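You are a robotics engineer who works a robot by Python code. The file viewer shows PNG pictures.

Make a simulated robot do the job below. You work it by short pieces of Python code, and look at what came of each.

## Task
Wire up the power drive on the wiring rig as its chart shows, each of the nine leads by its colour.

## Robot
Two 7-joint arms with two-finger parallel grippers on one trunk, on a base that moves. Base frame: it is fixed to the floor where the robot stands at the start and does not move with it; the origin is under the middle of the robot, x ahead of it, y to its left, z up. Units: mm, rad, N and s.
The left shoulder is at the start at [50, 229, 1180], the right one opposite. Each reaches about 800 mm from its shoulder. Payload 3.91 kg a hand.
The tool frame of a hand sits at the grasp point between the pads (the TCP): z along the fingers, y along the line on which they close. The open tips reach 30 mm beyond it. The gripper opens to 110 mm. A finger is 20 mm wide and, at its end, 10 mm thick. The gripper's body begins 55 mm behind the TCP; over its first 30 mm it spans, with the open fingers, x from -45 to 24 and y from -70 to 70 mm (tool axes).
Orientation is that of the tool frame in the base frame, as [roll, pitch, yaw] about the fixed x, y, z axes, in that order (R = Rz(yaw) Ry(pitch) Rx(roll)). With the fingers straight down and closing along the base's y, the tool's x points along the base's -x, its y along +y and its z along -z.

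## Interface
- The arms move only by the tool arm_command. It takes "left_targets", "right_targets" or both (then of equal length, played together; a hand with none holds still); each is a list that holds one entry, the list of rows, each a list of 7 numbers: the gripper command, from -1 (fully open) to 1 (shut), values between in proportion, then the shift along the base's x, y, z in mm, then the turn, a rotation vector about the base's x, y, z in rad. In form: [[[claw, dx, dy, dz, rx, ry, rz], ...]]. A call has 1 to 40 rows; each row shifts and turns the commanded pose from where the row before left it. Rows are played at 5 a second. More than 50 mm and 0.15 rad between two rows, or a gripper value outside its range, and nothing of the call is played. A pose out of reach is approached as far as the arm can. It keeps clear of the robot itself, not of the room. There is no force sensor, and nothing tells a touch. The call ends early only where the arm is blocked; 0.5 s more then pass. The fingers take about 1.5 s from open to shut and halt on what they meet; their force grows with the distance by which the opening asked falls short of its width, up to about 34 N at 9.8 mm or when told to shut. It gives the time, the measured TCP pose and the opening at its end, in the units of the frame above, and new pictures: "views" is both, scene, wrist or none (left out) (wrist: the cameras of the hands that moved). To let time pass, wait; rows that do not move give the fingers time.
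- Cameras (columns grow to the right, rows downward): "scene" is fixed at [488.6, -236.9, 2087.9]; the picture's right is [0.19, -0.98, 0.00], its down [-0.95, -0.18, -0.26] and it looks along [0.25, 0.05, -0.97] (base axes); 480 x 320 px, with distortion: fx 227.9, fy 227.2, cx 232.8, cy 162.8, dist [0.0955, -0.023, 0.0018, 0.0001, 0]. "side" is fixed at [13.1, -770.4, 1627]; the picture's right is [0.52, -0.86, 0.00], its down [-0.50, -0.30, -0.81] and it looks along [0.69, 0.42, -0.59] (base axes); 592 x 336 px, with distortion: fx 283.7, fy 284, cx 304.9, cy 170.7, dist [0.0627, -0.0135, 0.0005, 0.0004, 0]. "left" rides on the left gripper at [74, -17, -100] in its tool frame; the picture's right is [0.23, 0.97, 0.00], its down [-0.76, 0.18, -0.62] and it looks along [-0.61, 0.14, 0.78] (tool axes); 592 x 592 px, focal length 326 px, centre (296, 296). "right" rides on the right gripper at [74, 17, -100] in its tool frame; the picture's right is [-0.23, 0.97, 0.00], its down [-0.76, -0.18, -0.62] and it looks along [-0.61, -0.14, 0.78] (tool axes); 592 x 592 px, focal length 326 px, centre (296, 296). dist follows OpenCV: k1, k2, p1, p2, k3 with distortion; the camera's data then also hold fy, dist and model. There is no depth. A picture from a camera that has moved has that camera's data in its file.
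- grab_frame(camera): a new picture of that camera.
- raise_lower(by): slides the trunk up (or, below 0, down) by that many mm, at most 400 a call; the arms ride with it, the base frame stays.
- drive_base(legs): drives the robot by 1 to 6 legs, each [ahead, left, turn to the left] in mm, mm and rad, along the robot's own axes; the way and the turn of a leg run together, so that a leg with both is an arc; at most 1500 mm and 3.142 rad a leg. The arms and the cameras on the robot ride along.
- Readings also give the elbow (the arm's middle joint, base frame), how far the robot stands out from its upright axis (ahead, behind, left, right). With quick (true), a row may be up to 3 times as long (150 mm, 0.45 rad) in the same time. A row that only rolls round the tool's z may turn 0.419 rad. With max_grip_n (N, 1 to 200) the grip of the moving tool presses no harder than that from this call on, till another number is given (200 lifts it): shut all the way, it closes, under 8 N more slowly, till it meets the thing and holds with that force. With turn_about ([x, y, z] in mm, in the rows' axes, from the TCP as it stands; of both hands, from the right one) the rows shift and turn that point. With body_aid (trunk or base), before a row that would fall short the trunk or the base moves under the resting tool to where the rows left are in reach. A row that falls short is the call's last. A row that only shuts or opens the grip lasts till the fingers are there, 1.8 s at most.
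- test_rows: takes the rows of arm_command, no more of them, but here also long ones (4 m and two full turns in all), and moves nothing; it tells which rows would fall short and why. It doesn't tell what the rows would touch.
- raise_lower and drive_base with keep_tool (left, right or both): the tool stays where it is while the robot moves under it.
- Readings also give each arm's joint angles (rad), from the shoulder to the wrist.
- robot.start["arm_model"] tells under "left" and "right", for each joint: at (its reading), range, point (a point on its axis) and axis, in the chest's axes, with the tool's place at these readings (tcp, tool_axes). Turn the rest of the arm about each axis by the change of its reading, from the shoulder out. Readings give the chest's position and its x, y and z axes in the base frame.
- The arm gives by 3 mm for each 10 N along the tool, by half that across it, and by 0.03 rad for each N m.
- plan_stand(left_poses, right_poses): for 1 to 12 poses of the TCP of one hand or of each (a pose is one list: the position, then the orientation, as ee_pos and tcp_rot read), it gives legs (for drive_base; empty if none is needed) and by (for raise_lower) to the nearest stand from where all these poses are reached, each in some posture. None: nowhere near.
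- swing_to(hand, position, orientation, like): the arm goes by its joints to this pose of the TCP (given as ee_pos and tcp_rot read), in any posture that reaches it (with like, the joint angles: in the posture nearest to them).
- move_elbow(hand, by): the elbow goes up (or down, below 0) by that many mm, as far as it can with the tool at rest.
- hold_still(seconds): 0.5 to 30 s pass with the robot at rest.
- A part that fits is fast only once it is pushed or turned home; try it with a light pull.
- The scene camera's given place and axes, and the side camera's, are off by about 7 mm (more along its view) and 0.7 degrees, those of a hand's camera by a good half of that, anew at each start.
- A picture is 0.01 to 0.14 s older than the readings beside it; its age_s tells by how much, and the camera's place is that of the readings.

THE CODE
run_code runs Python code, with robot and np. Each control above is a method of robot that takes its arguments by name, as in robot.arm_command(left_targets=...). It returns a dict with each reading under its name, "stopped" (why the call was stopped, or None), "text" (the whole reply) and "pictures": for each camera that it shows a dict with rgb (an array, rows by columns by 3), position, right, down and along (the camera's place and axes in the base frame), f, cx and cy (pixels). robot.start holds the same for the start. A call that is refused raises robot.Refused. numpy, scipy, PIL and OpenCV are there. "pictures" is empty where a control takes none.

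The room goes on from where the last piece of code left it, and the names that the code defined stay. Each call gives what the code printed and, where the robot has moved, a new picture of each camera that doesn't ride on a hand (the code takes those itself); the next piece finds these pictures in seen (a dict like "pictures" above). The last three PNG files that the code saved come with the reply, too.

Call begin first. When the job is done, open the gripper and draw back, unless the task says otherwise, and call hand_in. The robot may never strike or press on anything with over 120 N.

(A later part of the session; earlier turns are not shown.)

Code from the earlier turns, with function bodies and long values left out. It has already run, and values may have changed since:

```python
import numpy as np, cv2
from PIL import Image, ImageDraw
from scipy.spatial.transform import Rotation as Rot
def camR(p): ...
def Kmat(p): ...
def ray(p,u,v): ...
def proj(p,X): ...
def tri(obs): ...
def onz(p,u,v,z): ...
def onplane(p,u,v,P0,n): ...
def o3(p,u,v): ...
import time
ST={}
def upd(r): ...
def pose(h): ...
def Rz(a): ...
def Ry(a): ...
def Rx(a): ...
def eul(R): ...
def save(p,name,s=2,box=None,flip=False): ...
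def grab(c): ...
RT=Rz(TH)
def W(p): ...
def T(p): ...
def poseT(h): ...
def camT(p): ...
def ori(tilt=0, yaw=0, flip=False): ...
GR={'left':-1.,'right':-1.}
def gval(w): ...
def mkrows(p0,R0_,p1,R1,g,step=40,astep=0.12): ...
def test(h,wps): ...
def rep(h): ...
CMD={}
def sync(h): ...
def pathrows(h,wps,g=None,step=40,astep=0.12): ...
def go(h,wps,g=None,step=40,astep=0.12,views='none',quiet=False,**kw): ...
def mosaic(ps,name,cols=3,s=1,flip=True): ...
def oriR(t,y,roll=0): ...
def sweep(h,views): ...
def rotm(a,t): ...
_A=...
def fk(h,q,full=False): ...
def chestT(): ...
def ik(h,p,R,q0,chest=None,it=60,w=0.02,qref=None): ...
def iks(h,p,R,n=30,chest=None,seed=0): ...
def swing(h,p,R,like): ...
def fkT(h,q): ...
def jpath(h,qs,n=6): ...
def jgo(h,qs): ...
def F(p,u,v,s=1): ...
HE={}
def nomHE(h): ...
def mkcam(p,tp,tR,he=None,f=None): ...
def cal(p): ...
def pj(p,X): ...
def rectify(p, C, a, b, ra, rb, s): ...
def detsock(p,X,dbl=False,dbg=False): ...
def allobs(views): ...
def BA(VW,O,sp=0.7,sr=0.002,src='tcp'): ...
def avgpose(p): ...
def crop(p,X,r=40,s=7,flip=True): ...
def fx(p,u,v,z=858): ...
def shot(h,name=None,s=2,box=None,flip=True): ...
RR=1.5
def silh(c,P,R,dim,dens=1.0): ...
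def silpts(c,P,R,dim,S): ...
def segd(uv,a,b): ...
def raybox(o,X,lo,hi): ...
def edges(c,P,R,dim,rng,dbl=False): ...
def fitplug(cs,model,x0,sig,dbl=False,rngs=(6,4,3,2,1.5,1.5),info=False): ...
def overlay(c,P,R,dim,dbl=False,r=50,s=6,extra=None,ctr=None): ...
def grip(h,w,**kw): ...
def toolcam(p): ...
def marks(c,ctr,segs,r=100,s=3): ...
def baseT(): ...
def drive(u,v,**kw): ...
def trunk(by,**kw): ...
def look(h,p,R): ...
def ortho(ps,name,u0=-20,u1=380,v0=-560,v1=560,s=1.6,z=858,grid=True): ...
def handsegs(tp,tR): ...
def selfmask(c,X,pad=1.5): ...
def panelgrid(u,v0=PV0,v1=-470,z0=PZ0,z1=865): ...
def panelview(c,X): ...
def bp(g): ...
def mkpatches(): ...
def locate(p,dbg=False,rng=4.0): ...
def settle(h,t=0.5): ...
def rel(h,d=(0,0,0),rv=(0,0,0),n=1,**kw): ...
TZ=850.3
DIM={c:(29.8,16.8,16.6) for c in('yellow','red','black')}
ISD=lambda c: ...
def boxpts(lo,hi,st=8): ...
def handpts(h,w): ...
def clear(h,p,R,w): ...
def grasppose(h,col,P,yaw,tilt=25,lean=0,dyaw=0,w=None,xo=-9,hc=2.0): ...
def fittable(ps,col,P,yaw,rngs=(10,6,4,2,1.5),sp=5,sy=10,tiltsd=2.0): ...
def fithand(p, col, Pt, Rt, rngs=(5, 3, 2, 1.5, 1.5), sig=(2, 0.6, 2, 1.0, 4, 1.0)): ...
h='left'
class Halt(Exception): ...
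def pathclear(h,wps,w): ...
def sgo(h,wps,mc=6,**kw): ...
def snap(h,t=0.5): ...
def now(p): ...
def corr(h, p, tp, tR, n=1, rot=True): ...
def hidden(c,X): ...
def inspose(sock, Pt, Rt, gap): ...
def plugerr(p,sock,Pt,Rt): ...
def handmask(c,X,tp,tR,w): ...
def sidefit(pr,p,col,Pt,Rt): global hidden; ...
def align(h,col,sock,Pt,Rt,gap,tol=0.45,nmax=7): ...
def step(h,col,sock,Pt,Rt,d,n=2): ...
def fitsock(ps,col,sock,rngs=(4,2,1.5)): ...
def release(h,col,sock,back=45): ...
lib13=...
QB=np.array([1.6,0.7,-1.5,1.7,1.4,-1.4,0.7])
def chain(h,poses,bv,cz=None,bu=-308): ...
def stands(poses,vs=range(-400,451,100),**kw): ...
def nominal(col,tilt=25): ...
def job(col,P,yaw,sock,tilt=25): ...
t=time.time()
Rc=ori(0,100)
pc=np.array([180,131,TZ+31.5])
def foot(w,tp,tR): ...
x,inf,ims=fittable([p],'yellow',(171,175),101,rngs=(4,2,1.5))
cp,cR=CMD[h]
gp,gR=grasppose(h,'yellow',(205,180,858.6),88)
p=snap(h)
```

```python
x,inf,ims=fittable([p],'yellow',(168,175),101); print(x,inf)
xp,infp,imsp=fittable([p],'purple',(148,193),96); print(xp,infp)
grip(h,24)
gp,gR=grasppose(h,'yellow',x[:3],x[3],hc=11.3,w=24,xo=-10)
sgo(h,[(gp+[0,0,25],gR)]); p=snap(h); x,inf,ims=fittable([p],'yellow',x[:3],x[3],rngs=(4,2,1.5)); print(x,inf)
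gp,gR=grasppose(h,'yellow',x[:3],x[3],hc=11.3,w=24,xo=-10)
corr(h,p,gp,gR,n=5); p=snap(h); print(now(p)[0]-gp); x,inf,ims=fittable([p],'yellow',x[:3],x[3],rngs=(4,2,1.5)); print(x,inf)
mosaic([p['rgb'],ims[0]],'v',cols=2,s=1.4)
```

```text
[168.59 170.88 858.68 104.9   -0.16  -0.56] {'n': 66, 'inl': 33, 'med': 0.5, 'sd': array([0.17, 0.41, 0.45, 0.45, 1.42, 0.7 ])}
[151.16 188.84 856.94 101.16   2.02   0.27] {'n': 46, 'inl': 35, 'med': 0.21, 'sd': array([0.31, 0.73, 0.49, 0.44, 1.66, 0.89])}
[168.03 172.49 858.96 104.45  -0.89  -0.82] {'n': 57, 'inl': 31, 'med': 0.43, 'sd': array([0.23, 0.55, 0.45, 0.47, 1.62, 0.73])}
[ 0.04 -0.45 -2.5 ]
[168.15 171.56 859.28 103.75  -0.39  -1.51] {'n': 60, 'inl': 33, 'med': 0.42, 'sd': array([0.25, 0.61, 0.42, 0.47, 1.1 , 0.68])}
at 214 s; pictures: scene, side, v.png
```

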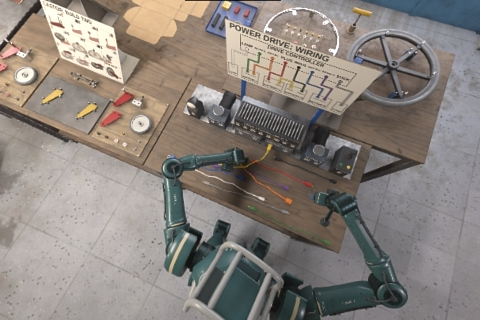

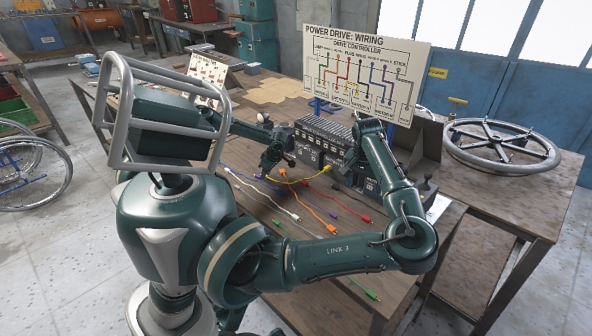

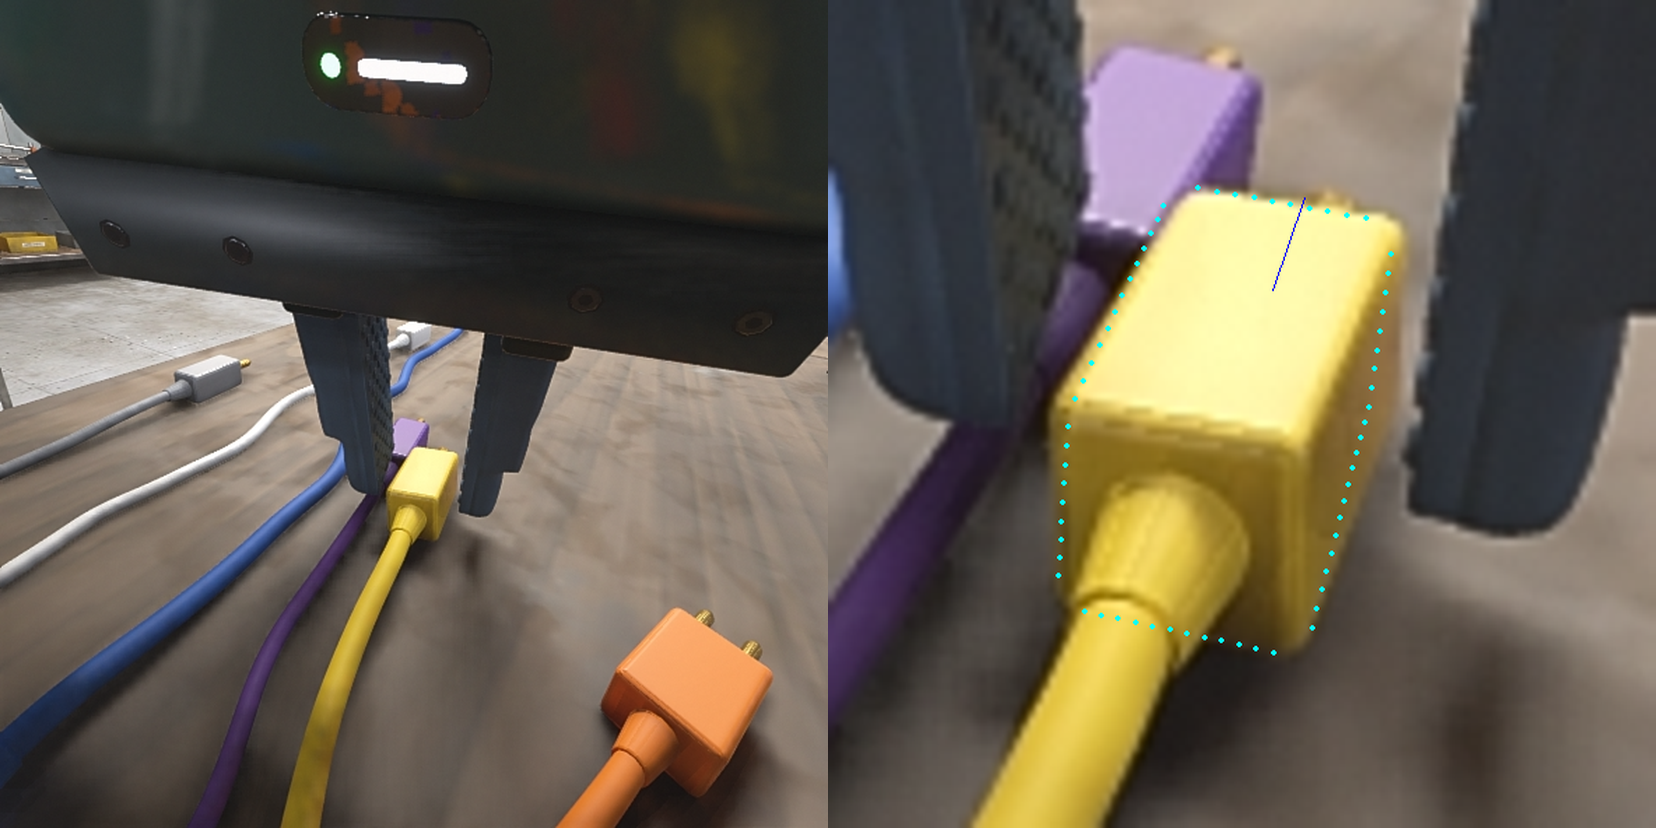

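```python
lib14=r'''
def edgescore(c,P,R,dim):
    S=silh(c,P,R,dim); uv,n2,X=silpts(c,P,R,dim,S); ok=~hidden(c,X)&(uv.min(1)>3)&(uv.max(1)<588)
    im=c['rgb'].astype(np.float32); f=lambda q:cv2.remap(im,q[None,:,0].astype(np.float32),q[None,:,1].astype(np.float32),cv2.INTER_LINEAR)[0]
    g=np.linalg.norm(f(uv+.8*n2)-f(uv-.8*n2),axis=1); return float((np.minimum(g,45)*ok).sum()/max(ok.sum(),.6*len(ok)))
def fittable(ps,col,P,yaw,rngs=(10,6,4,2,1.5),sp=5,sy=10,tiltsd=2.0,wide=False):
    z=TZ+DIM[col][2]/2; best=None
    mod=lambda x:(x[:3],Rz(np.radians(x[3]))@Ry(np.radians(x[4]))@Rx(np.radians(x[5])),DIM[col])
    starts=[(0,0,0,rngs)]+[(a,b,y,(6,4,2,1.5)) for a,b,y in((0,0,5),(0,0,-5),(0,0,10),(0,0,-10),(3,0,0),(-3,0,0),(0,2,0),(0,-2,0),(3,0,5),(-3,0,5),(3,0,-5),(-3,0,-5))]
    for k,(a,b,y,rg) in enumerate(starts):
        d=Rz(np.radians(yaw))@[a,b,0]
        try: x,inf=fitplug([p['cam'] for p in ps],mod,[P[0]+d[0],P[1]+d[1],z,yaw+y,0,0],[sp,sp,.7,sy,tiltsd,tiltsd*.75],ISD(col),rngs=rg)
        except Exception as ex: continue
        inf['sc']=round(np.mean([edgescore(p['cam'],*mod(x)) for p in ps]),1); inf.pop('sd'); s=inf['sc']*(inf['inl']/max(1,inf['n']))**.5
        if best is None or s>best[0]: best=(s,x,inf)
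        if inf['inl']>.93*inf['n'] and inf['sc']>38 and inf['n']>40 and not wide: break
    _,x,inf=best
    return x,inf,[overlay(p['cam'],*mod(x),ISD(col),r=60,s=5) for p in ps]
'''
open('lib14.py','w').write(lib14); exec(lib14)
x,inf,ims=fittable([p],'yellow',x[:3],x[3]); print(x,inf)
print(grip(h,0,max_grip_n=10))
cp,cR=CMD[h]; sgo(h,[(cp+[30,3,0.7],ori(25,95))],step=6,astep=.04)
print(grip(h,22,max_grip_n=200)); p=snap(h); tp,tR=now(p)
x2,inf,ims2=fittable([p],'yellow',x[:3]+[29,3,0],96); print(x2,inf)
mosaic([ims[0],ims2[0],cv2.resize(p['rgb'],(600,600))],'v',cols=3)
```

```text
[168.96 170.39 860.24  98.98  -0.69  -6.2 ] {'n': 91, 'inl': 81, 'med': 0.15, 'sc': np.float64(36.1)}
16.3
22.5
[198.49 176.44 859.06  99.88   0.84  -2.73] {'n': 52, 'inl': 38, 'med': 0.16, 'sc': np.float64(25.9)}
at 218 s; pictures: scene, side, v.png
```

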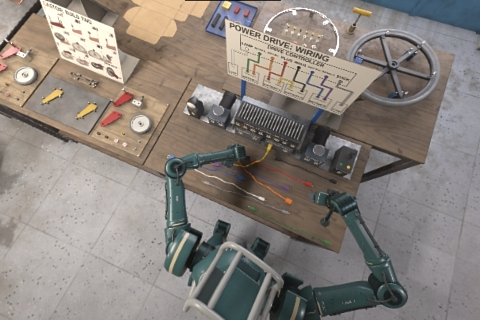

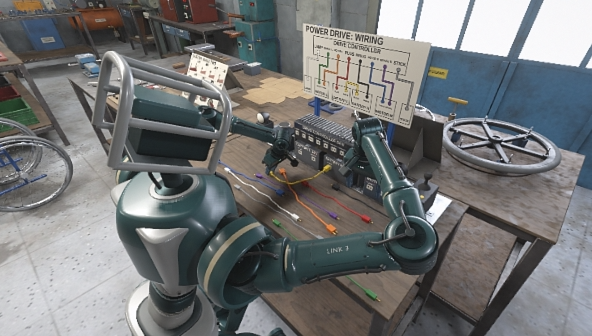

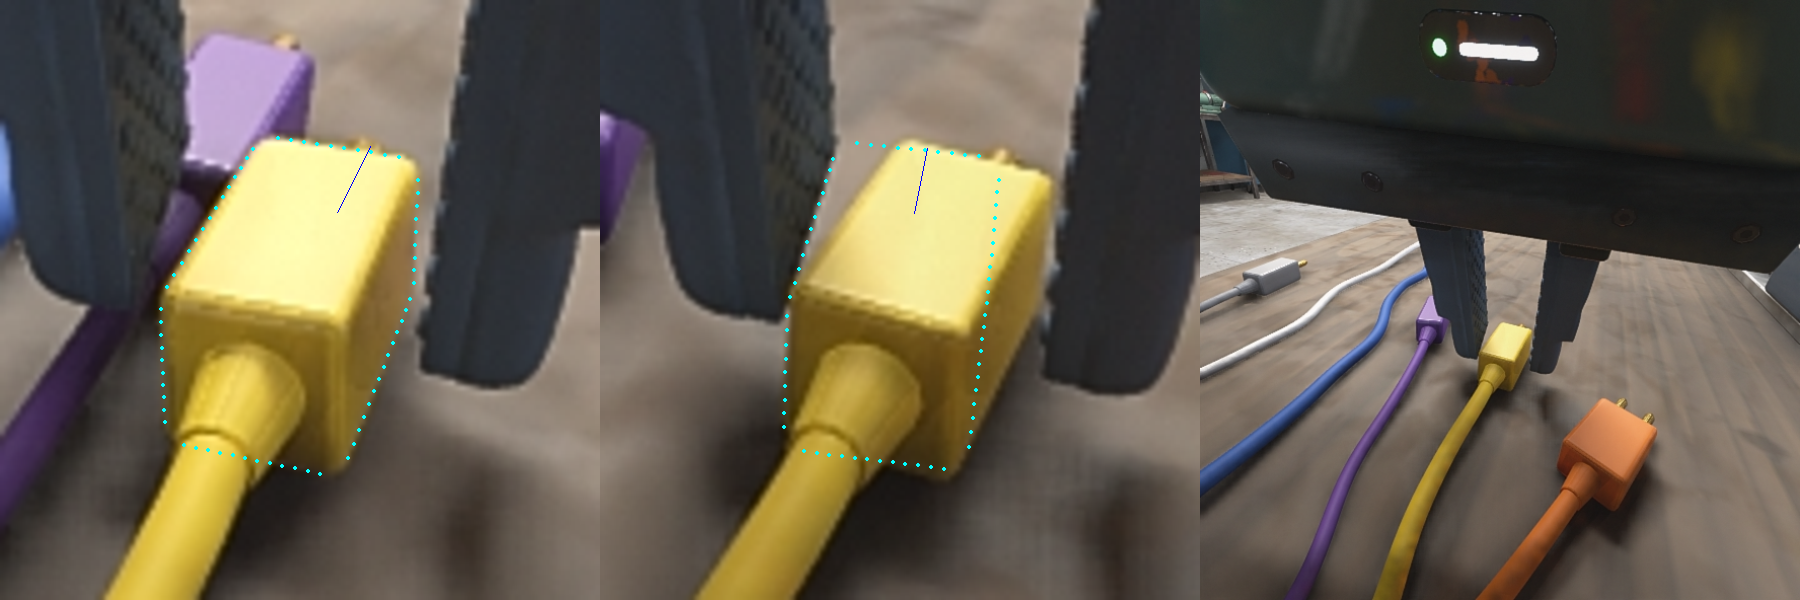

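```python
lib14=r'''
HUE={'yellow':(52,9),'red':(0,9),'orange':(24,8),'blue':(219,12),'purple':(272,18),'green':(122,25)}
def likeness(rgb,col):
    hsv=cv2.cvtColor(cv2.GaussianBlur(rgb,(0,0),.6).astype(np.float32)/255,cv2.COLOR_RGB2HSV); H,S,V=hsv.transpose(2,0,1); rp=lambda x,a,b:np.clip((x-a)/(b-a),0,1)
    f=rgb.astype(np.float32); rb=(f[...,0]-f[...,2])/(f.mean(2)+8)
    if col in HUE:
        h0,sd=HUE[col]; dh=(H-h0+180)%360-180; s0={'purple':.15,'blue':.3,'green':.2,'orange':.35}.get(col,.3)
        L=np.exp(-.5*(dh/sd)**2)*rp(S,s0,s0+.15)
        if col=='blue': L*=rp(V,.2,.4)
        return L
    if col=='black': return rp(-V,-.36,-.24)*rp(-abs(rb+.02),-.22,-.1)
    if col=='white': return rp(V,.35,.6)*rp(-S,-.22,-.12)
    return rp(V,.2,.33)*rp(-abs(rb),-.2,-.08)
def _samp(im,q): return cv2.remap(im,q[None,:,0].astype(np.float32),q[None,:,1].astype(np.float32),cv2.INTER_LINEAR)[0]
def edgescore(c,P,R,dim,col,d=.9):
    if c.get('_col')!=col: c['_f']=c['rgb'].astype(np.float32); c['_l']=likeness(c['rgb'],col).astype(np.float32); c['_col']=col
    S=silh(c,P,R,dim,.5); uv,n2,X=silpts(c,P,R,dim,S); ok=~hidden(c,X)&(uv.min(1)>3)&(uv.max(1)<588)
    g=np.linalg.norm(_samp(c['_f'],uv+d*n2)-_samp(c['_f'],uv-d*n2),axis=1)
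    l=_samp(c['_l'],uv-(d+.6)*n2)-_samp(c['_l'],uv+(d+.6)*n2)
    return float(((np.minimum(g,45)/45+l)*ok).sum()/max(ok.sum(),.6*len(ok)))/2
def fittable(ps,col,P,yaw,rngs=None,rng=6,ry=15,roll=0,quick=False):
    D_=DIM[col]; cs=[p['cam'] for p in ps]
    def mod(x):
        R=Rz(np.radians(x[3]))@Ry(np.radians(x[4]))@Rx(np.radians(x[5]))
        return np.array([x[0],x[1],TZ+x[2]+(abs(R[2])*(np.array(D_)/2-RR)).sum()+RR]),R,D_
    def refine(x0,rg):
        x,inf=fitplug(cs,mod,[x0[0],x0[1],0,x0[3],0,x0[5]],[4,4,.6,8,3,5],ISD(col),rngs=rg); inf.pop('sd')
        inf['sc']=round(float(np.mean([edgescore(c,*mod(x),col) for c in cs])),2); return inf['sc']*(inf['inl']/max(1,inf['n']))**.3,x,inf
    res=[]
    try: res.append(refine([P[0],P[1],0,yaw,0,roll],(5,3,2,1.5)))
    except Exception as ex: pass
    if not(res and res[0][2]['inl']>.9*res[0][2]['n'] and res[0][2]['sc']>.75):
        G=[]
        for a in np.linspace(-rng,rng,7)*1.3:
            for b in np.linspace(-rng,rng,9):
                for y in np.arange(-ry,ry+.1,5):
                    d=Rz(np.radians(yaw))@[a,b,0]; x=np.array([P[0]+d[0],P[1]+d[1],0,yaw+y,0,roll])
                    G.append((np.mean([edgescore(c,*mod(x),col,2.2) for c in cs]),x))
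        G.sort(key=lambda g:-g[0])
        for s,x in G[:7]:
            try: res.append(refine(x,(5,4,3,2,1.5)))
            except Exception as ex: pass
    _,x,inf=max(res,key=lambda r:r[0]); P_,R_,_=mod(x); xx=np.r_[P_,x[3:]]; inf['dz']=round(x[2],1)
    return xx,inf,[overlay(c,*mod(x),ISD(col),r=60,s=5) for c in cs]
'''
open('lib14.py','w').write(lib14); exec(lib14)
t=time.time(); x2,inf,ims2=fittable([p],'yellow',x[:3]+[29,3,0],96); print(x2,inf,time.time()-t)
mosaic([ims2[0],np.repeat((p['cam']['_l'][...,None]*255).astype(np.uint8),3,2)],'v',cols=2)
```

```text
[201.04 176.85 859.18  86.69  -0.96  -2.19] {'n': 88, 'inl': 72, 'med': 0.07, 'sc': 0.67, 'dz': np.float64(0.1)} 0.9795582294464111
at 218 s; pictures: v.png
```

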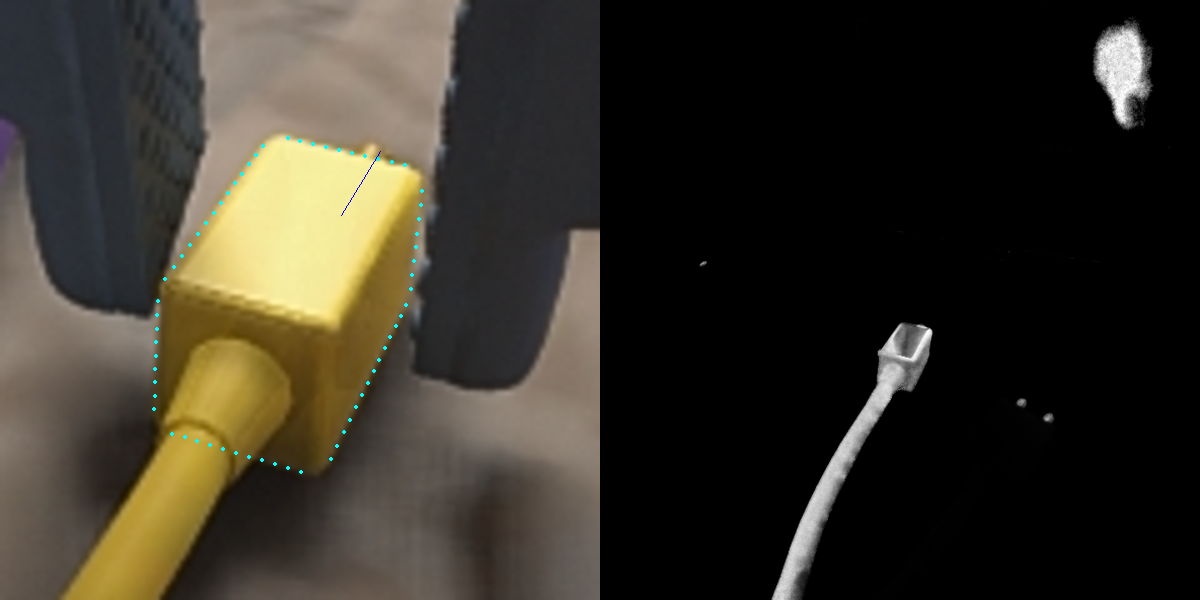

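```python
def closeon(h,col,x,p,tilt=25,**kw):
    gp,gR=grasppose(h,col,[x[0],x[1],TZ+DIM[col][2]/2],x[3],tilt,w=ST[h+'_width'],**kw)
    c,low=clear(h,gp,gR,ST[h+'_width'])
    if c[0][0]<5: raise Halt(str(c))
    corr(h,p,gp+[0,0,3.5],gR,n=4); p=snap(h)
    x,inf,ims=fittable([p],col,x[:3],x[3],rng=3,ry=5,roll=x[5]); print('table',x,inf)
    gp,gR=grasppose(h,col,[x[0],x[1],TZ+DIM[col][2]/2],x[3],tilt,w=ST[h+'_width'],**kw)
    corr(h,p,gp+[0,0,.2],gR,n=2); p=snap(h); print('at',now(p)[0]-gp)
    tp,tR=now(p); Pt=tR.T@(x[:3]-tp); Pt[1]=0; Rt=ori(tilt,0).T
    w=grip(h,0,max_grip_n=200); p2=snap(h)
    Pt2,Rt2,x2,inf2,im2=fithand(p2,col,Pt,Rt); print('width',w,'hand',Pt2,x2,inf2['inl'],inf2['n'])
    return Pt2,Rt2,[ims[0],im2]
Pt,Rt,ims=closeon(h,'yellow',x2,p); mosaic(ims,'v',cols=2)
```

```text
table [198.04 177.26 860.34  86.65  -0.92  -9.33] {'n': 90, 'inl': 80, 'med': 0.16, 'sc': 0.62, 'dz': np.float64(0.5)}
at [ 0.39 -0.04 -0.02]
width 15.9 hand [-0.64  0.16 26.63] [-0.77  0.16 -0.49  0.45 -0.11 -0.4 ] 51 52
at 222 s; pictures: scene, side, v.png
```

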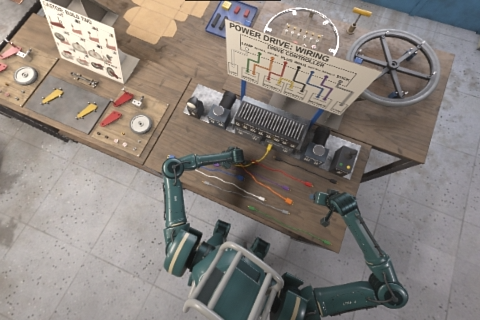

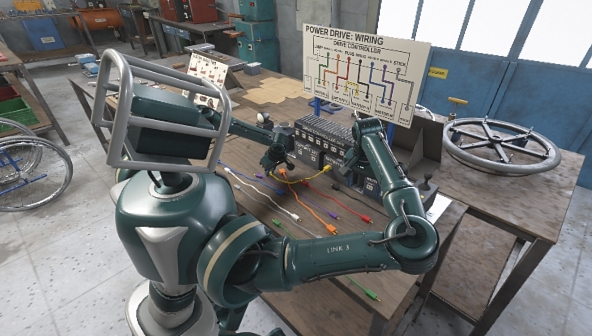

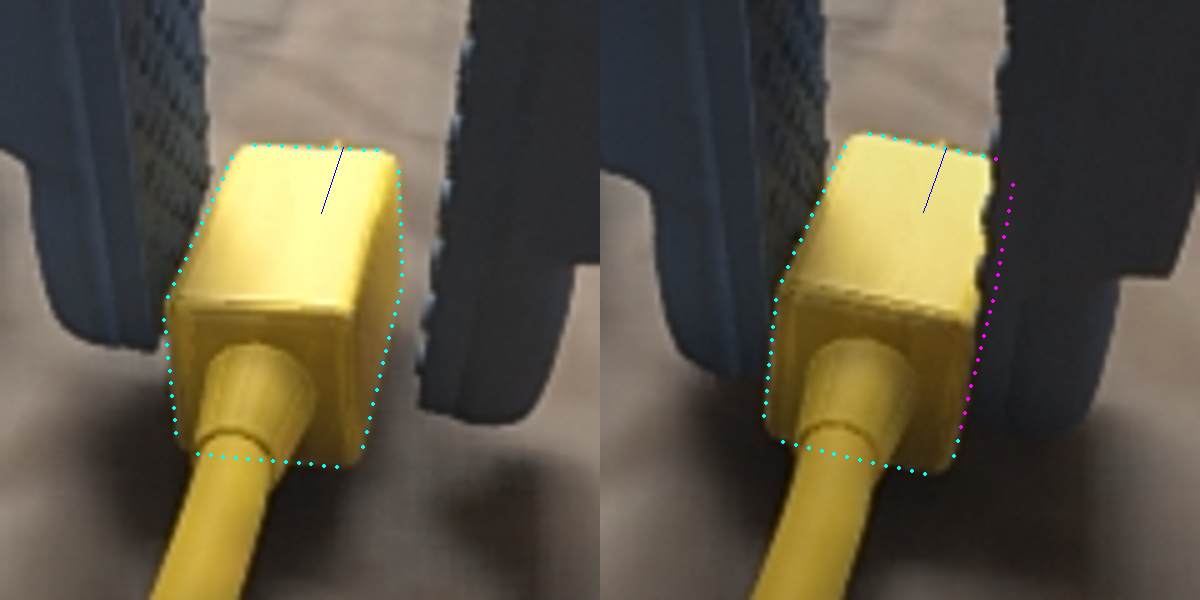

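```python
def carry(h,col,sock,Pt,Rt,wps,gap=42):
    ip,iR=inspose(sock,Pt,Rt,gap)
    sgo(h,[(p_,iR if isinstance(R_,str) else R_) for p_,R_ in wps]+[(ip,iR)],step=20,astep=.08)
    p=snap(h); Pt2,Rt2,x,inf,im=fithand(p,col,Pt,Rt); print('hand',Pt2,x,inf['inl'],inf['n'],plugerr(p,sock,Pt2,Rt2),p['inf']['n'],ST[h+'_width'])
    mosaic([p['rgb'],im],'v',cols=2,s=1.3); return Pt2,Rt2,p
cp,cR=CMD[h]
sock='bLm'
Pt,Rt,p=carry(h,'yellow',sock,Pt,Rt,[(cp+[0,-5,50],None),((245,120,945),ori(25,45)),((275,65,942),'i')])
```

```text
hand [-0.4   0.08 25.94] [-0.51 -0.08  0.53 -0.11  1.39  0.36] 50 52 {'gap': 43.41, 'tip': array([0.22, 0.12]), 'front': array([0.14, 0.46]), 'rpy': array([-0.1,  1.5,  0.3])} 43 15.9
at 228 s; pictures: scene, side, v.png
```

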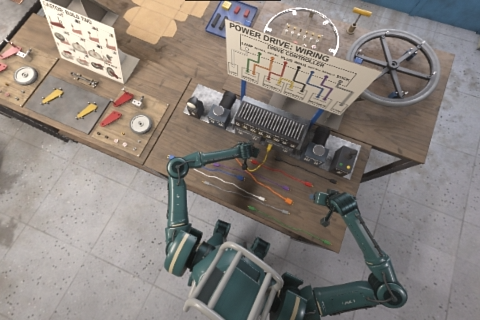

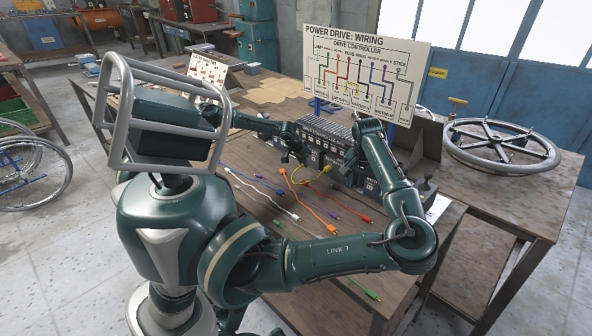

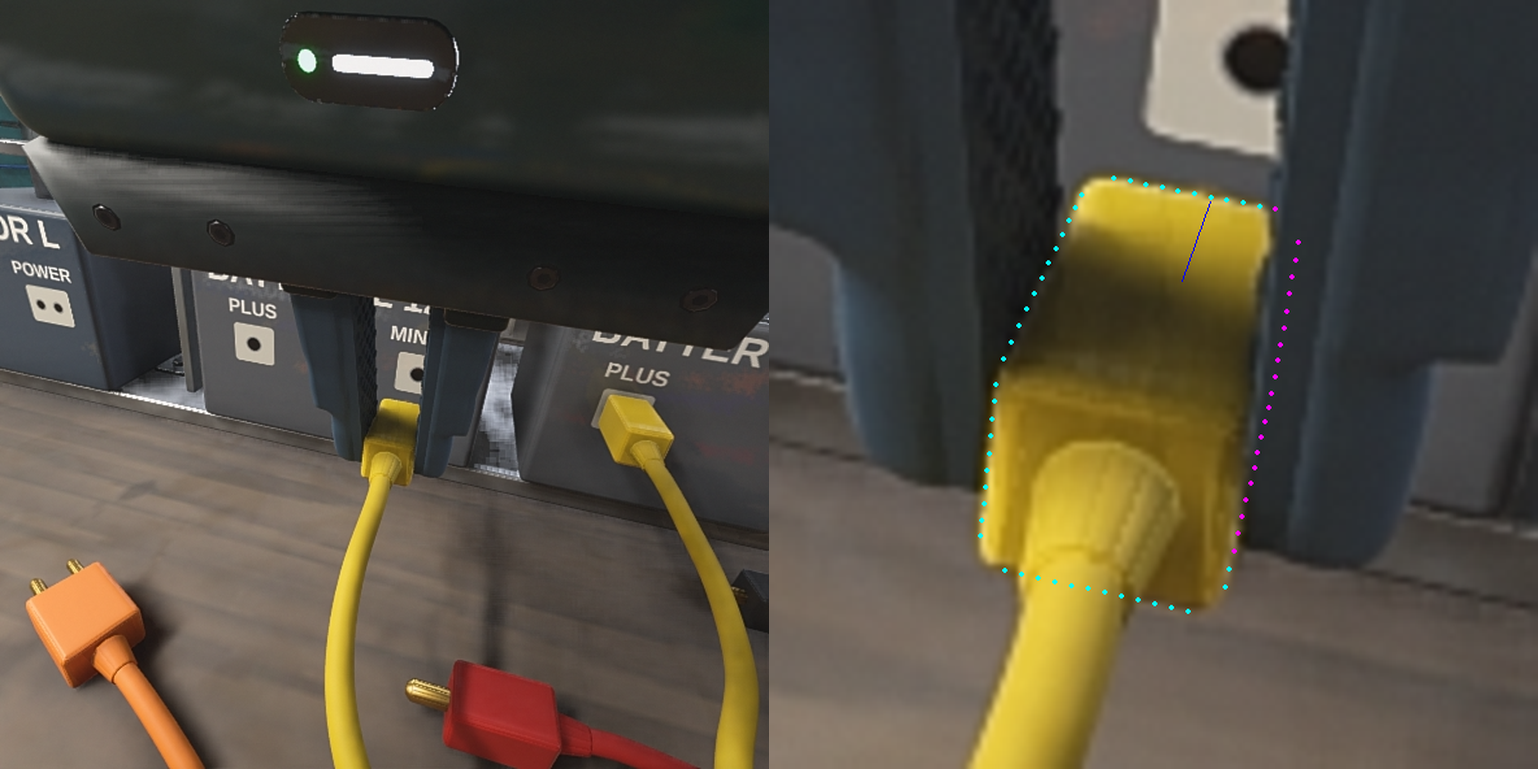

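```python
def fuse(Pa,Ra,Pb,Rb,w=.5): return Pa*(1-w)+Pb*w, Rot.from_matrix([Ra,Rb]).mean([1-w,w]).as_matrix()
def insert(h,col,sock,Pt,Rt,maxlag=8.5):
    p=align(h,col,sock,Pt,Rt,17.3); lag0=(now(p)[0]-CMD[h][0])[0]
    def st(d,n=2):
        p,im=step(h,col,sock,Pt,Rt,(d,0,0),n); return p,im,plugerr(p,sock,Pt,Rt)['gap'],lag0-(now(p)[0]-CMD[h][0])[0]
    p,im,g,f=st(6.5,4)
    if f>1.8: raise Halt('resistance at the mouth')
    p,im,g,f=st(4,3)
    if f>2.2: raise Halt('resistance early')
    p,im,g,f=st(6,4)
    for i in range(9):
        g0=g; p,im,g,f=st(2)
        if g<1.8 and g0-g<.2 and f>3.5: break
        if f>maxlag: raise Halt('too much force')
    else: raise Halt('not home')
    home=g; p,im,g,f=st(-f-1.5,3); print('pull: moved',round(g-home,2),'at',round(f,1))
    if g-home>.3: raise Halt('comes out')
    p,im,g,f=st(-f+.3,1); return im
Pt,Rt=fuse(Pt,Rt,np.array([-0.64,0.16,26.63]),ori(25,0).T)
im=insert(h,'yellow',sock,Pt,Rt); im2=release(h,'yellow',sock)
p=snap(h); mosaic([im,im2,cv2.resize(p['rgb'],(600,600))],'v',cols=3)
```

```text
{'gap': 43.11, 'tip': array([0.41, 0.22]), 'front': array([0.33, 0.41]), 'rpy': array([-0.3,  0.9,  0.4])} 44
   {'gap': 16.27, 'tip': array([0.35, 0.33]), 'front': array([0.37, 0.3 ]), 'rpy': array([-0.3, -0.1, -0.1])} 57
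(6.5, 0, 0) {'gap': 10.93, 'tip': array([-0.17,  0.77]), 'front': array([-0.1 ,  0.78]), 'rpy': array([-0.4,  0. , -0.3])} slip [-0.47  0.37  0.85] lag [-0.91  0.45  1.2 ] rd -0.6 61
(4, 0, 0) {'gap': 7.4, 'tip': array([-0.23,  0.77]), 'front': array([-0.18,  0.82]), 'rpy': array([-0.4,  0.2, -0.2])} slip [-0.36  0.3   0.66] lag [-1.31  0.36  1.33] rd -1.5 66
(6, 0, 0) {'gap': 5.15, 'tip': array([-0.2 ,  0.76]), 'front': array([-0.15,  0.9 ]), 'rpy': array([-0.3,  0.6, -0.2])} slip [-0.45  0.35  0.73] lag [-4.9   0.35  1.59] rd -5.0 63
(2, 0, 0) {'gap': 1.66, 'tip': array([-0.2 ,  0.75]), 'front': array([-0.12,  0.84]), 'rpy': array([-0.4,  0.4, -0.3])} slip [-0.44  0.34  0.73] lag [-3.49  0.43  1.44] rd -3.5 68
(2, 0, 0) {'gap': 0.88, 'tip': array([-0.22,  0.73]), 'front': array([-0.17,  0.85]), 'rpy': array([-0.3,  0.5, -0.2])} slip [-0.47  0.36  0.75] lag [-4.66  0.3   1.51] rd -4.9 68
(2, 0, 0) {'gap': 0.87, 'tip': array([-0.21,  0.7 ]), 'front': array([-0.14,  0.87]), 'rpy': array([-0.3,  0.7, -0.3])} slip [-0.47  0.36  0.75] lag [-6.58  0.37  1.6 ] rd -6.5 68
(np.float64(-8.262056075243208), 0, 0) {'gap': 0.88, 'tip': array([-0.2 ,  0.79]), 'front': array([-0.15,  0.73]), 'rpy': array([-0.4, -0.3, -0.2])} slip [-0.41  0.3   0.56] lag [1.28 0.37 1.01] rd 1.1 68
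pull: moved 0.01 at -1.1
(np.float64(1.3917039297066254), 0, 0) {'gap': 0.86, 'tip': array([-0.19,  0.79]), 'front': array([-0.12,  0.76]), 'rpy': array([-0.4, -0.1, -0.3])} slip [-0.45  0.34  0.75] lag [-0.04  0.45  1.11] rd -0.4 68
seated [-0.14  0.07  0.16 -0.98 -0.75 -0.71] 85 89
at 243 s; pictures: scene, side, v.png
```

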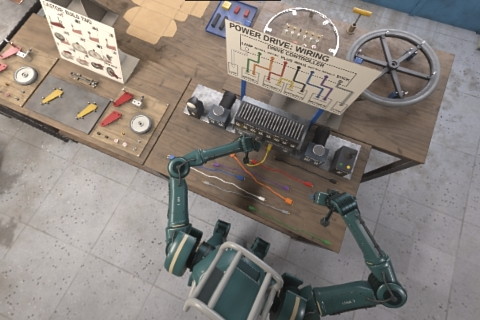

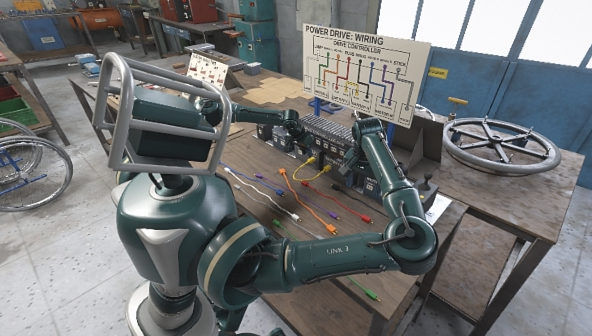

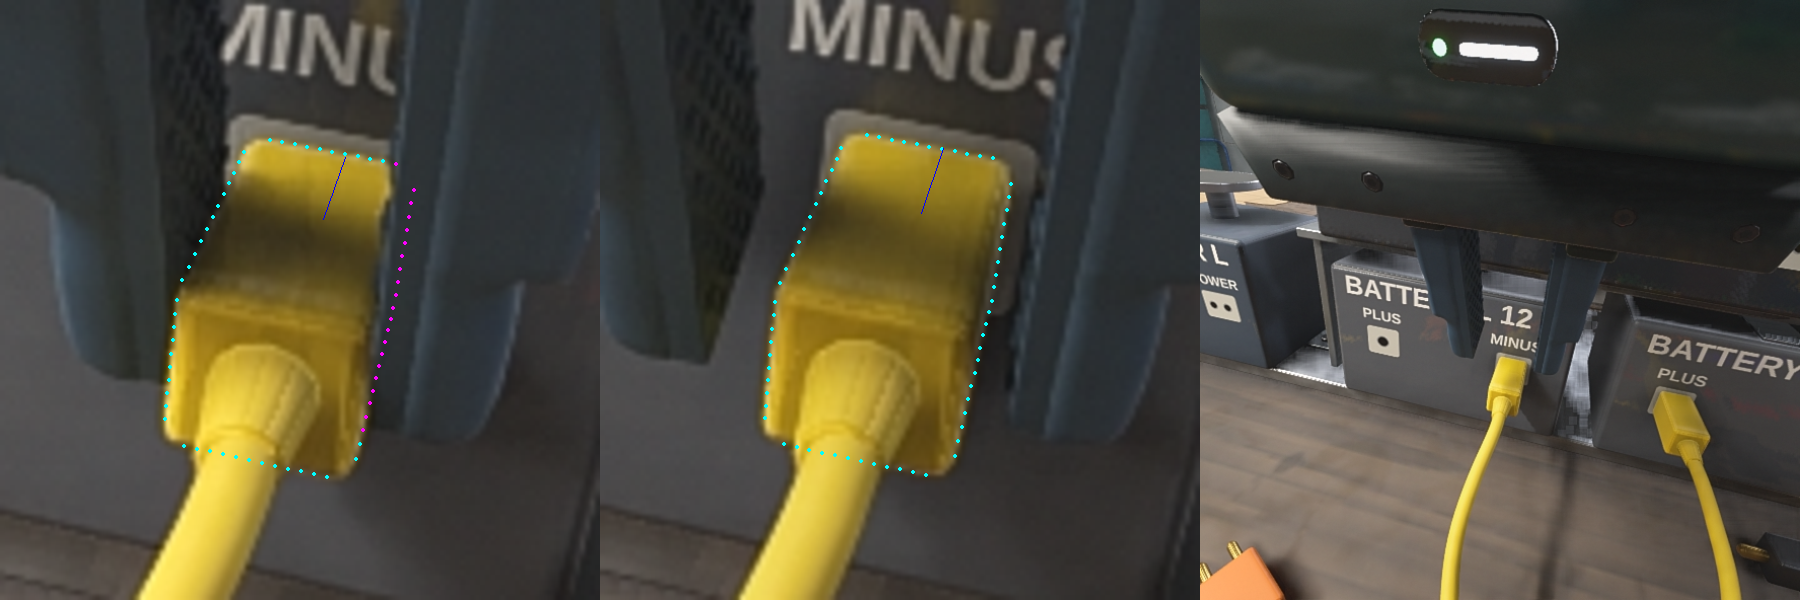

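```python
def survey(spec,name='ortho',**kw):
    ps=[]
    for hh,wps in spec:
        if ST[hh+'_width']<100: 
            if clear(hh,*CMD[hh],110)[0][0][0]>15: grip(hh,110)
        for wp in wps:
            try: sgo(hh,[wp])
            except Halt as ex: print('skip',wp[0],str(ex)[:150]); continue
            ps.append(snap(hh))
    ortho(ps,name,**kw); return ps
sgo('left',[((240,60,1070),ori(15,0))])
ps=survey([('left',[((180,60,1100),ori(-5,-10)),((100,200,1100),ori(-15,-10))]),('right',[((180,-230,1100),ori(-5,10)),((100,-380,1100),ori(-15,10))])])
```

```text
off by [-2.42 -0.03  4.8 ]
at 253 s; pictures: scene, side, ortho.png
```

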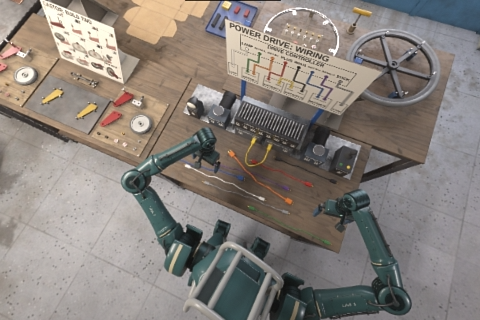

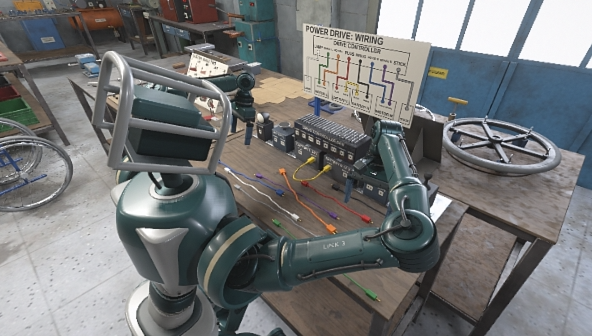

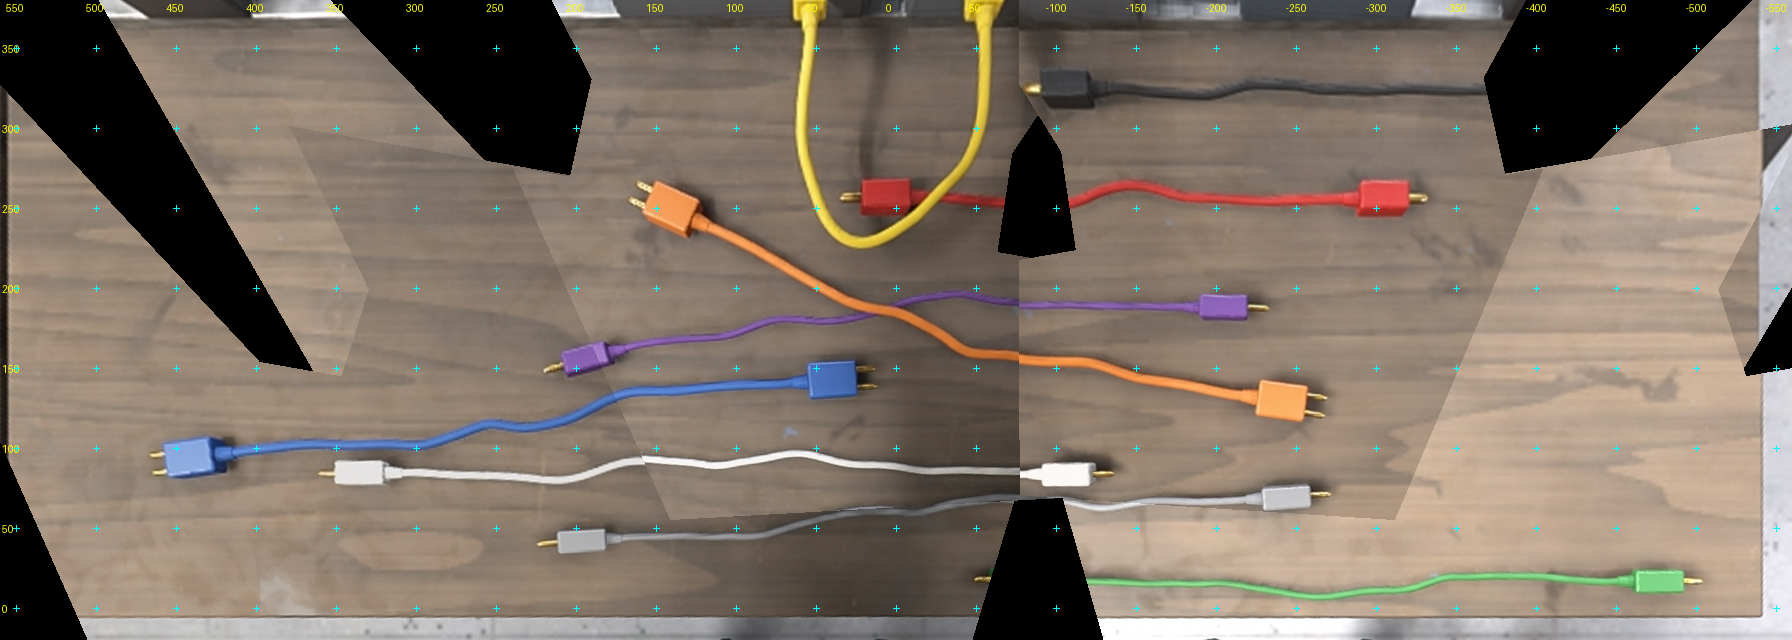

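```python
def gpose(col,P,yaw,tilt): return grasppose('left',col,[P[0],P[1],TZ+DIM[col][2]/2],yaw,tilt,xo=XO(tilt))
XO=lambda t:-9.0
def up(ps,dz): return (ps[0]+[0,0,dz],ps[1])
for bu in(-308,-340):
  for bv in(-350,-300,-250,-200):
    print(bu,bv,chain('right',[gpose('red',(256,-302),-90,12),gpose('red',(256,-432),-90,12),up(gpose('red',(256,-432),-90,12),120)],bv,bu=bu),chain('left',[gpose('red',(256,-122),90,25),up(gpose('red',(256,-122),90,25),120)],bv,bu=bu))
for cz in(1129,1170):
  for bv in(0,50,100,150):
    print(cz,bv,chain('right',[inspose('cP',*nominal('red',12),-6)],bv,cz),chain('left',[inspose('bLp',*nominal('red',25),-6)],bv,cz))
print(clear('right',*inspose('cP',*nominal('red',12),0),17))
```

```text
-308 -350 -0.22 0.21
-308 -300 0.27 0.2
-308 -250 0.28 0.18
-308 -200 0.28 0.15
-340 -350 -0.61 0.2
-340 -300 -0.11 0.18
-340 -250 0.18 0.16
-340 -200 0.27 0.03
1129 0 -0.25 0.75
1129 50 -0.22 0.67
1129 100 0.14 0.55
1129 150 0.28 0.39
1170 0 -0.24 0.73
1170 50 -0.05 0.65
1170 100 0.21 0.54
1170 150 0.33 0.38
([(4.4, 'fing', 'ctl'), (18.8, 'box', 'ctl')], 151.5)
at 253 s; pictures: none, as the robot has not moved
```

```python
lib15=r'''
from scipy.spatial import cKDTree
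_HP={}
def handpts(h,w):
    k=(h,round(w))
    if k in _HP: return _HP[k]
    t,Rc=HE[h]; cam=t+boxpts((-16,-16,-30),(16,16,0),8)@Rc.T
    a=np.linspace(0,2*np.pi,24,endpoint=False); cyl=lambda r,zs:np.array([[r*np.cos(x),r*np.sin(x),z] for x in a for z in zs])
    st=np.linspace([35,t[1]*.5,-125],[80,t[1],-120],6)
    P={'rail':boxpts((-25,-59,-100),(25,59,-55)),'box':boxpts((-45,-17,-98),(-25,17,-55)),'cam':np.r_[cam,st],'wrist':cyl(42,np.arange(-150,-99,10)),'wrist2':cyl(56,np.arange(-230,-149,10))}
    P['fing']=np.concatenate([boxpts((-10,w/2,10),(10,w/2+10,30),4),boxpts((-10,-w/2-10,10),(10,-w/2,30),4),boxpts((-12,w/2,-55),(12,w/2+16,10),5),boxpts((-12,-w/2-16,-55),(12,-w/2,10),5)])
    _HP[k]=P; return P
def allpts(h,p,R,w=None): return p+np.concatenate(list(handpts(h,ST[h+'_width'] if w is None else w).values()))@R.T
def mutual(pl,pr): return round(float(cKDTree(allpts('left',*pl)).query(allpts('right',*pr))[0].min()),1)
def interp(a,b,t): return a[0]+(b[0]-a[0])*t, Rot.from_rotvec(Rot.from_matrix(b[1]@a[1].T).as_rotvec()*t).as_matrix()@a[1]
def fill(cur,wp): return (cur[0] if wp is None or wp[0] is None else np.array(wp[0],float), cur[1] if wp is None or wp[1] is None else wp[1])
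HOLD={'left':None,'right':None}   # plug in tool frame
def tail(h,ps):
    Pt,Rt=HOLD[h]; return ps[0]+ps[1]@(Pt+Rt@[-25,0,0])
def plan2(wps,step=20,astep=.08):
    cur={h:CMD[h] for h in CMD}; rows={'left':[],'right':[]}; mm=1e9; cl=(1e9,); low=1e9; span=0
    for wl,wr in wps:
        nx={'left':fill(cur['left'],wl),'right':fill(cur['right'],wr)}
        n=max(len(mkrows(*cur[h],*nx[h],0,step,astep)) for h in nx)
        for h in nx:
            d=RT@(nx[h][0]-cur[h][0]); rv=RT@Rot.from_matrix(nx[h][1]@cur[h][1].T).as_rotvec()
            rows[h]+=[[float(GR[h])]+[float(x) for x in d/n]+[float(x) for x in rv/n]]*n
        for t in (np.arange(n)+1)/n:
            q={h:interp(cur[h],nx[h],t) for h in nx}; mm=min(mm,mutual(q['left'],q['right']))
            for h in q:
                c,l=clear(h,*q[h],ST[h+'_width']); cl=min(cl,c[0]+(h,)); low=min(low,l)
            if HOLD['left'] and HOLD['right']: span=max(span,np.linalg.norm(tail('left',q['left'])-tail('right',q['right'])))
        cur=nx
    return rows,cur,dict(mutual=mm,rig=cl,low=low,span=round(float(span),1),n=len(rows['left']))
def go2(wps,step=20,astep=.08,mm=10,mc=6,maxspan=None,dry=False):
    rows,cur,inf=plan2(wps,step,astep); print(inf)
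    if inf['n']>40: raise Halt('too many rows')
    t=robot.test_rows(left_targets=[rows['left']],right_targets=[rows['right']])['text']
    if dry: print(t[:500]); return
    if inf['mutual']<mm or inf['rig'][0]<mc or inf['low']<.5 or (maxspan and inf['span']>maxspan): raise Halt('clearance')
    if 'every row' not in t: raise Halt(t[:500])
    r=upd(robot.arm_command(left_targets=[rows['left']],right_targets=[rows['right']],views='none'))
    if r.get('stopped'): sync('left');sync('right'); raise Halt(r['text'][:300])
    for h in cur:
        CMD[h]=cur[h]; e=poseT(h)[0]-cur[h][0]
        if np.linalg.norm(e)>4.5: print('  off by',h,e)
def other(h): return 'left' if h=='right' else 'right'
def sgo(h,wps,mc=6,mm=10,**kw):
    b,low=pathclear(h,wps,ST[h+'_width'])
    if b[0]<mc or low<0.5: raise Halt(f'clearance {b} low {low}')
    cur=CMD[h]; o=poseT(other(h))
    for wp in wps:
        nx=fill(cur,wp)
        for t in np.linspace(.1,1,10):
            q=interp(cur,nx,t); m=mutual(q,o) if h=='left' else mutual(o,q)
            if m<mm: raise Halt(f'hands too near {m}')
        cur=nx
    t=test(h,wps)['text']
    if 'every row' not in t: raise Halt(t[:400])
    if not go(h,wps,quiet=True,**kw): raise Halt('stopped')
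    e=poseT(h)[0]-CMD[h][0]
    if np.linalg.norm(e)>4.5: print('  off by',e)
def XO(t): return -9.0 if t>20 else -11.0
def gpose(col,P,yaw,tilt,**kw): return grasppose('left',col,[P[0],P[1],TZ+DIM[col][2]/2],yaw,tilt,xo=XO(tilt),**kw)
def heldpose(h,P,yaw,pitch=0):
    Pt,Rt=HOLD[h]; R=Rz(np.radians(yaw))@Ry(np.radians(pitch))@Rt.T; return np.array(P,float)-R@Pt,R
def hover(h,col,P,yaw,tilt,via=(),dz=40,extra=11,rng=6,ry=15):
    grip(h,DIM[col][1]+extra,max_grip_n=200); gp,gR=gpose(col,P,yaw,tilt)
    sgo(h,list(via)+[(gp+[0,0,dz+50],gR),(gp+[0,0,dz],gR)]); p=snap(h)
    x,inf,ims=fittable([p],col,P,yaw,rng=rng,ry=ry); print(col,x,inf)
    gp,gR=gpose(col,x,x[3],tilt); w=ST[h+'_width']
    im=Image.fromarray(marks(p['cam'],x[:3],[[gp+gR@np.array([xx,s*y,30]) for xx,y in((10,w/2),(10,w/2+10),(-10,w/2+10),(-10,w/2),(10,w/2))] for s in(1,-1)],r=100,s=3))
    return x,p,[cv2.resize(p['rgb'],(600,600)),np.array(im),ims[0]]
def take(h,col,x,p,tilt,**kw):
    gp,gR=gpose(col,x,x[3],tilt); corr(h,p,gp+[0,0,20],gR,n=2); p=snap(h)
    x,inf,ims=fittable([p],col,x[:3],x[3],rng=3,ry=5,roll=x[5])
    Pt,Rt,ims=closeon(h,col,x,p,tilt,xo=XO(tilt),**kw); HOLD[h]=(Pt,Rt); return ims
'''
open('lib15.py','w').write(lib15); exec(lib15)
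go2([(((100,200,1100),ori(10,0)),((100,-380,1100),ori(10,0)))])
drive(-307,-290); rep('left'); rep('right')
x,p,ims=hover('right','red',(256,-302.7),-89.7,12); mosaic(ims,'v')
```

```text
{'mutual': 432.8, 'rig': (219.1, 'box', 'ctl', 'left'), 'low': 218.0, 'span': 0.0, 'n': 6}
base (array([-306.74, -289.3 ]), -0.0020000000000000018) 257.2
left T [ 100.04   11.1  1102.8 ] z [ 0.17 -0.   -0.99] y [-0.  1. -0.] w 109.4 q [ 2.33  1.14 -1.92  1.98  1.86 -1.65  0.81] elb [-144.  210. 1220.]
right T [ 101.88 -568.25 1099.2 ] z [ 0.18  0.   -0.98] y [-0.  1.  0.] w 110.1 q [ 2.26  1.09 -1.85  1.99  1.85 -1.64  0.87] elb [-129. -784. 1225.]
red [ 255.49 -302.32  858.98  -89.71    0.03   -4.4 ] {'n': 78, 'inl': 68, 'med': 0.09, 'sc': 0.66, 'dz': np.float64(-0.1)}
at 263 s; pictures: scene, side, v.png
```

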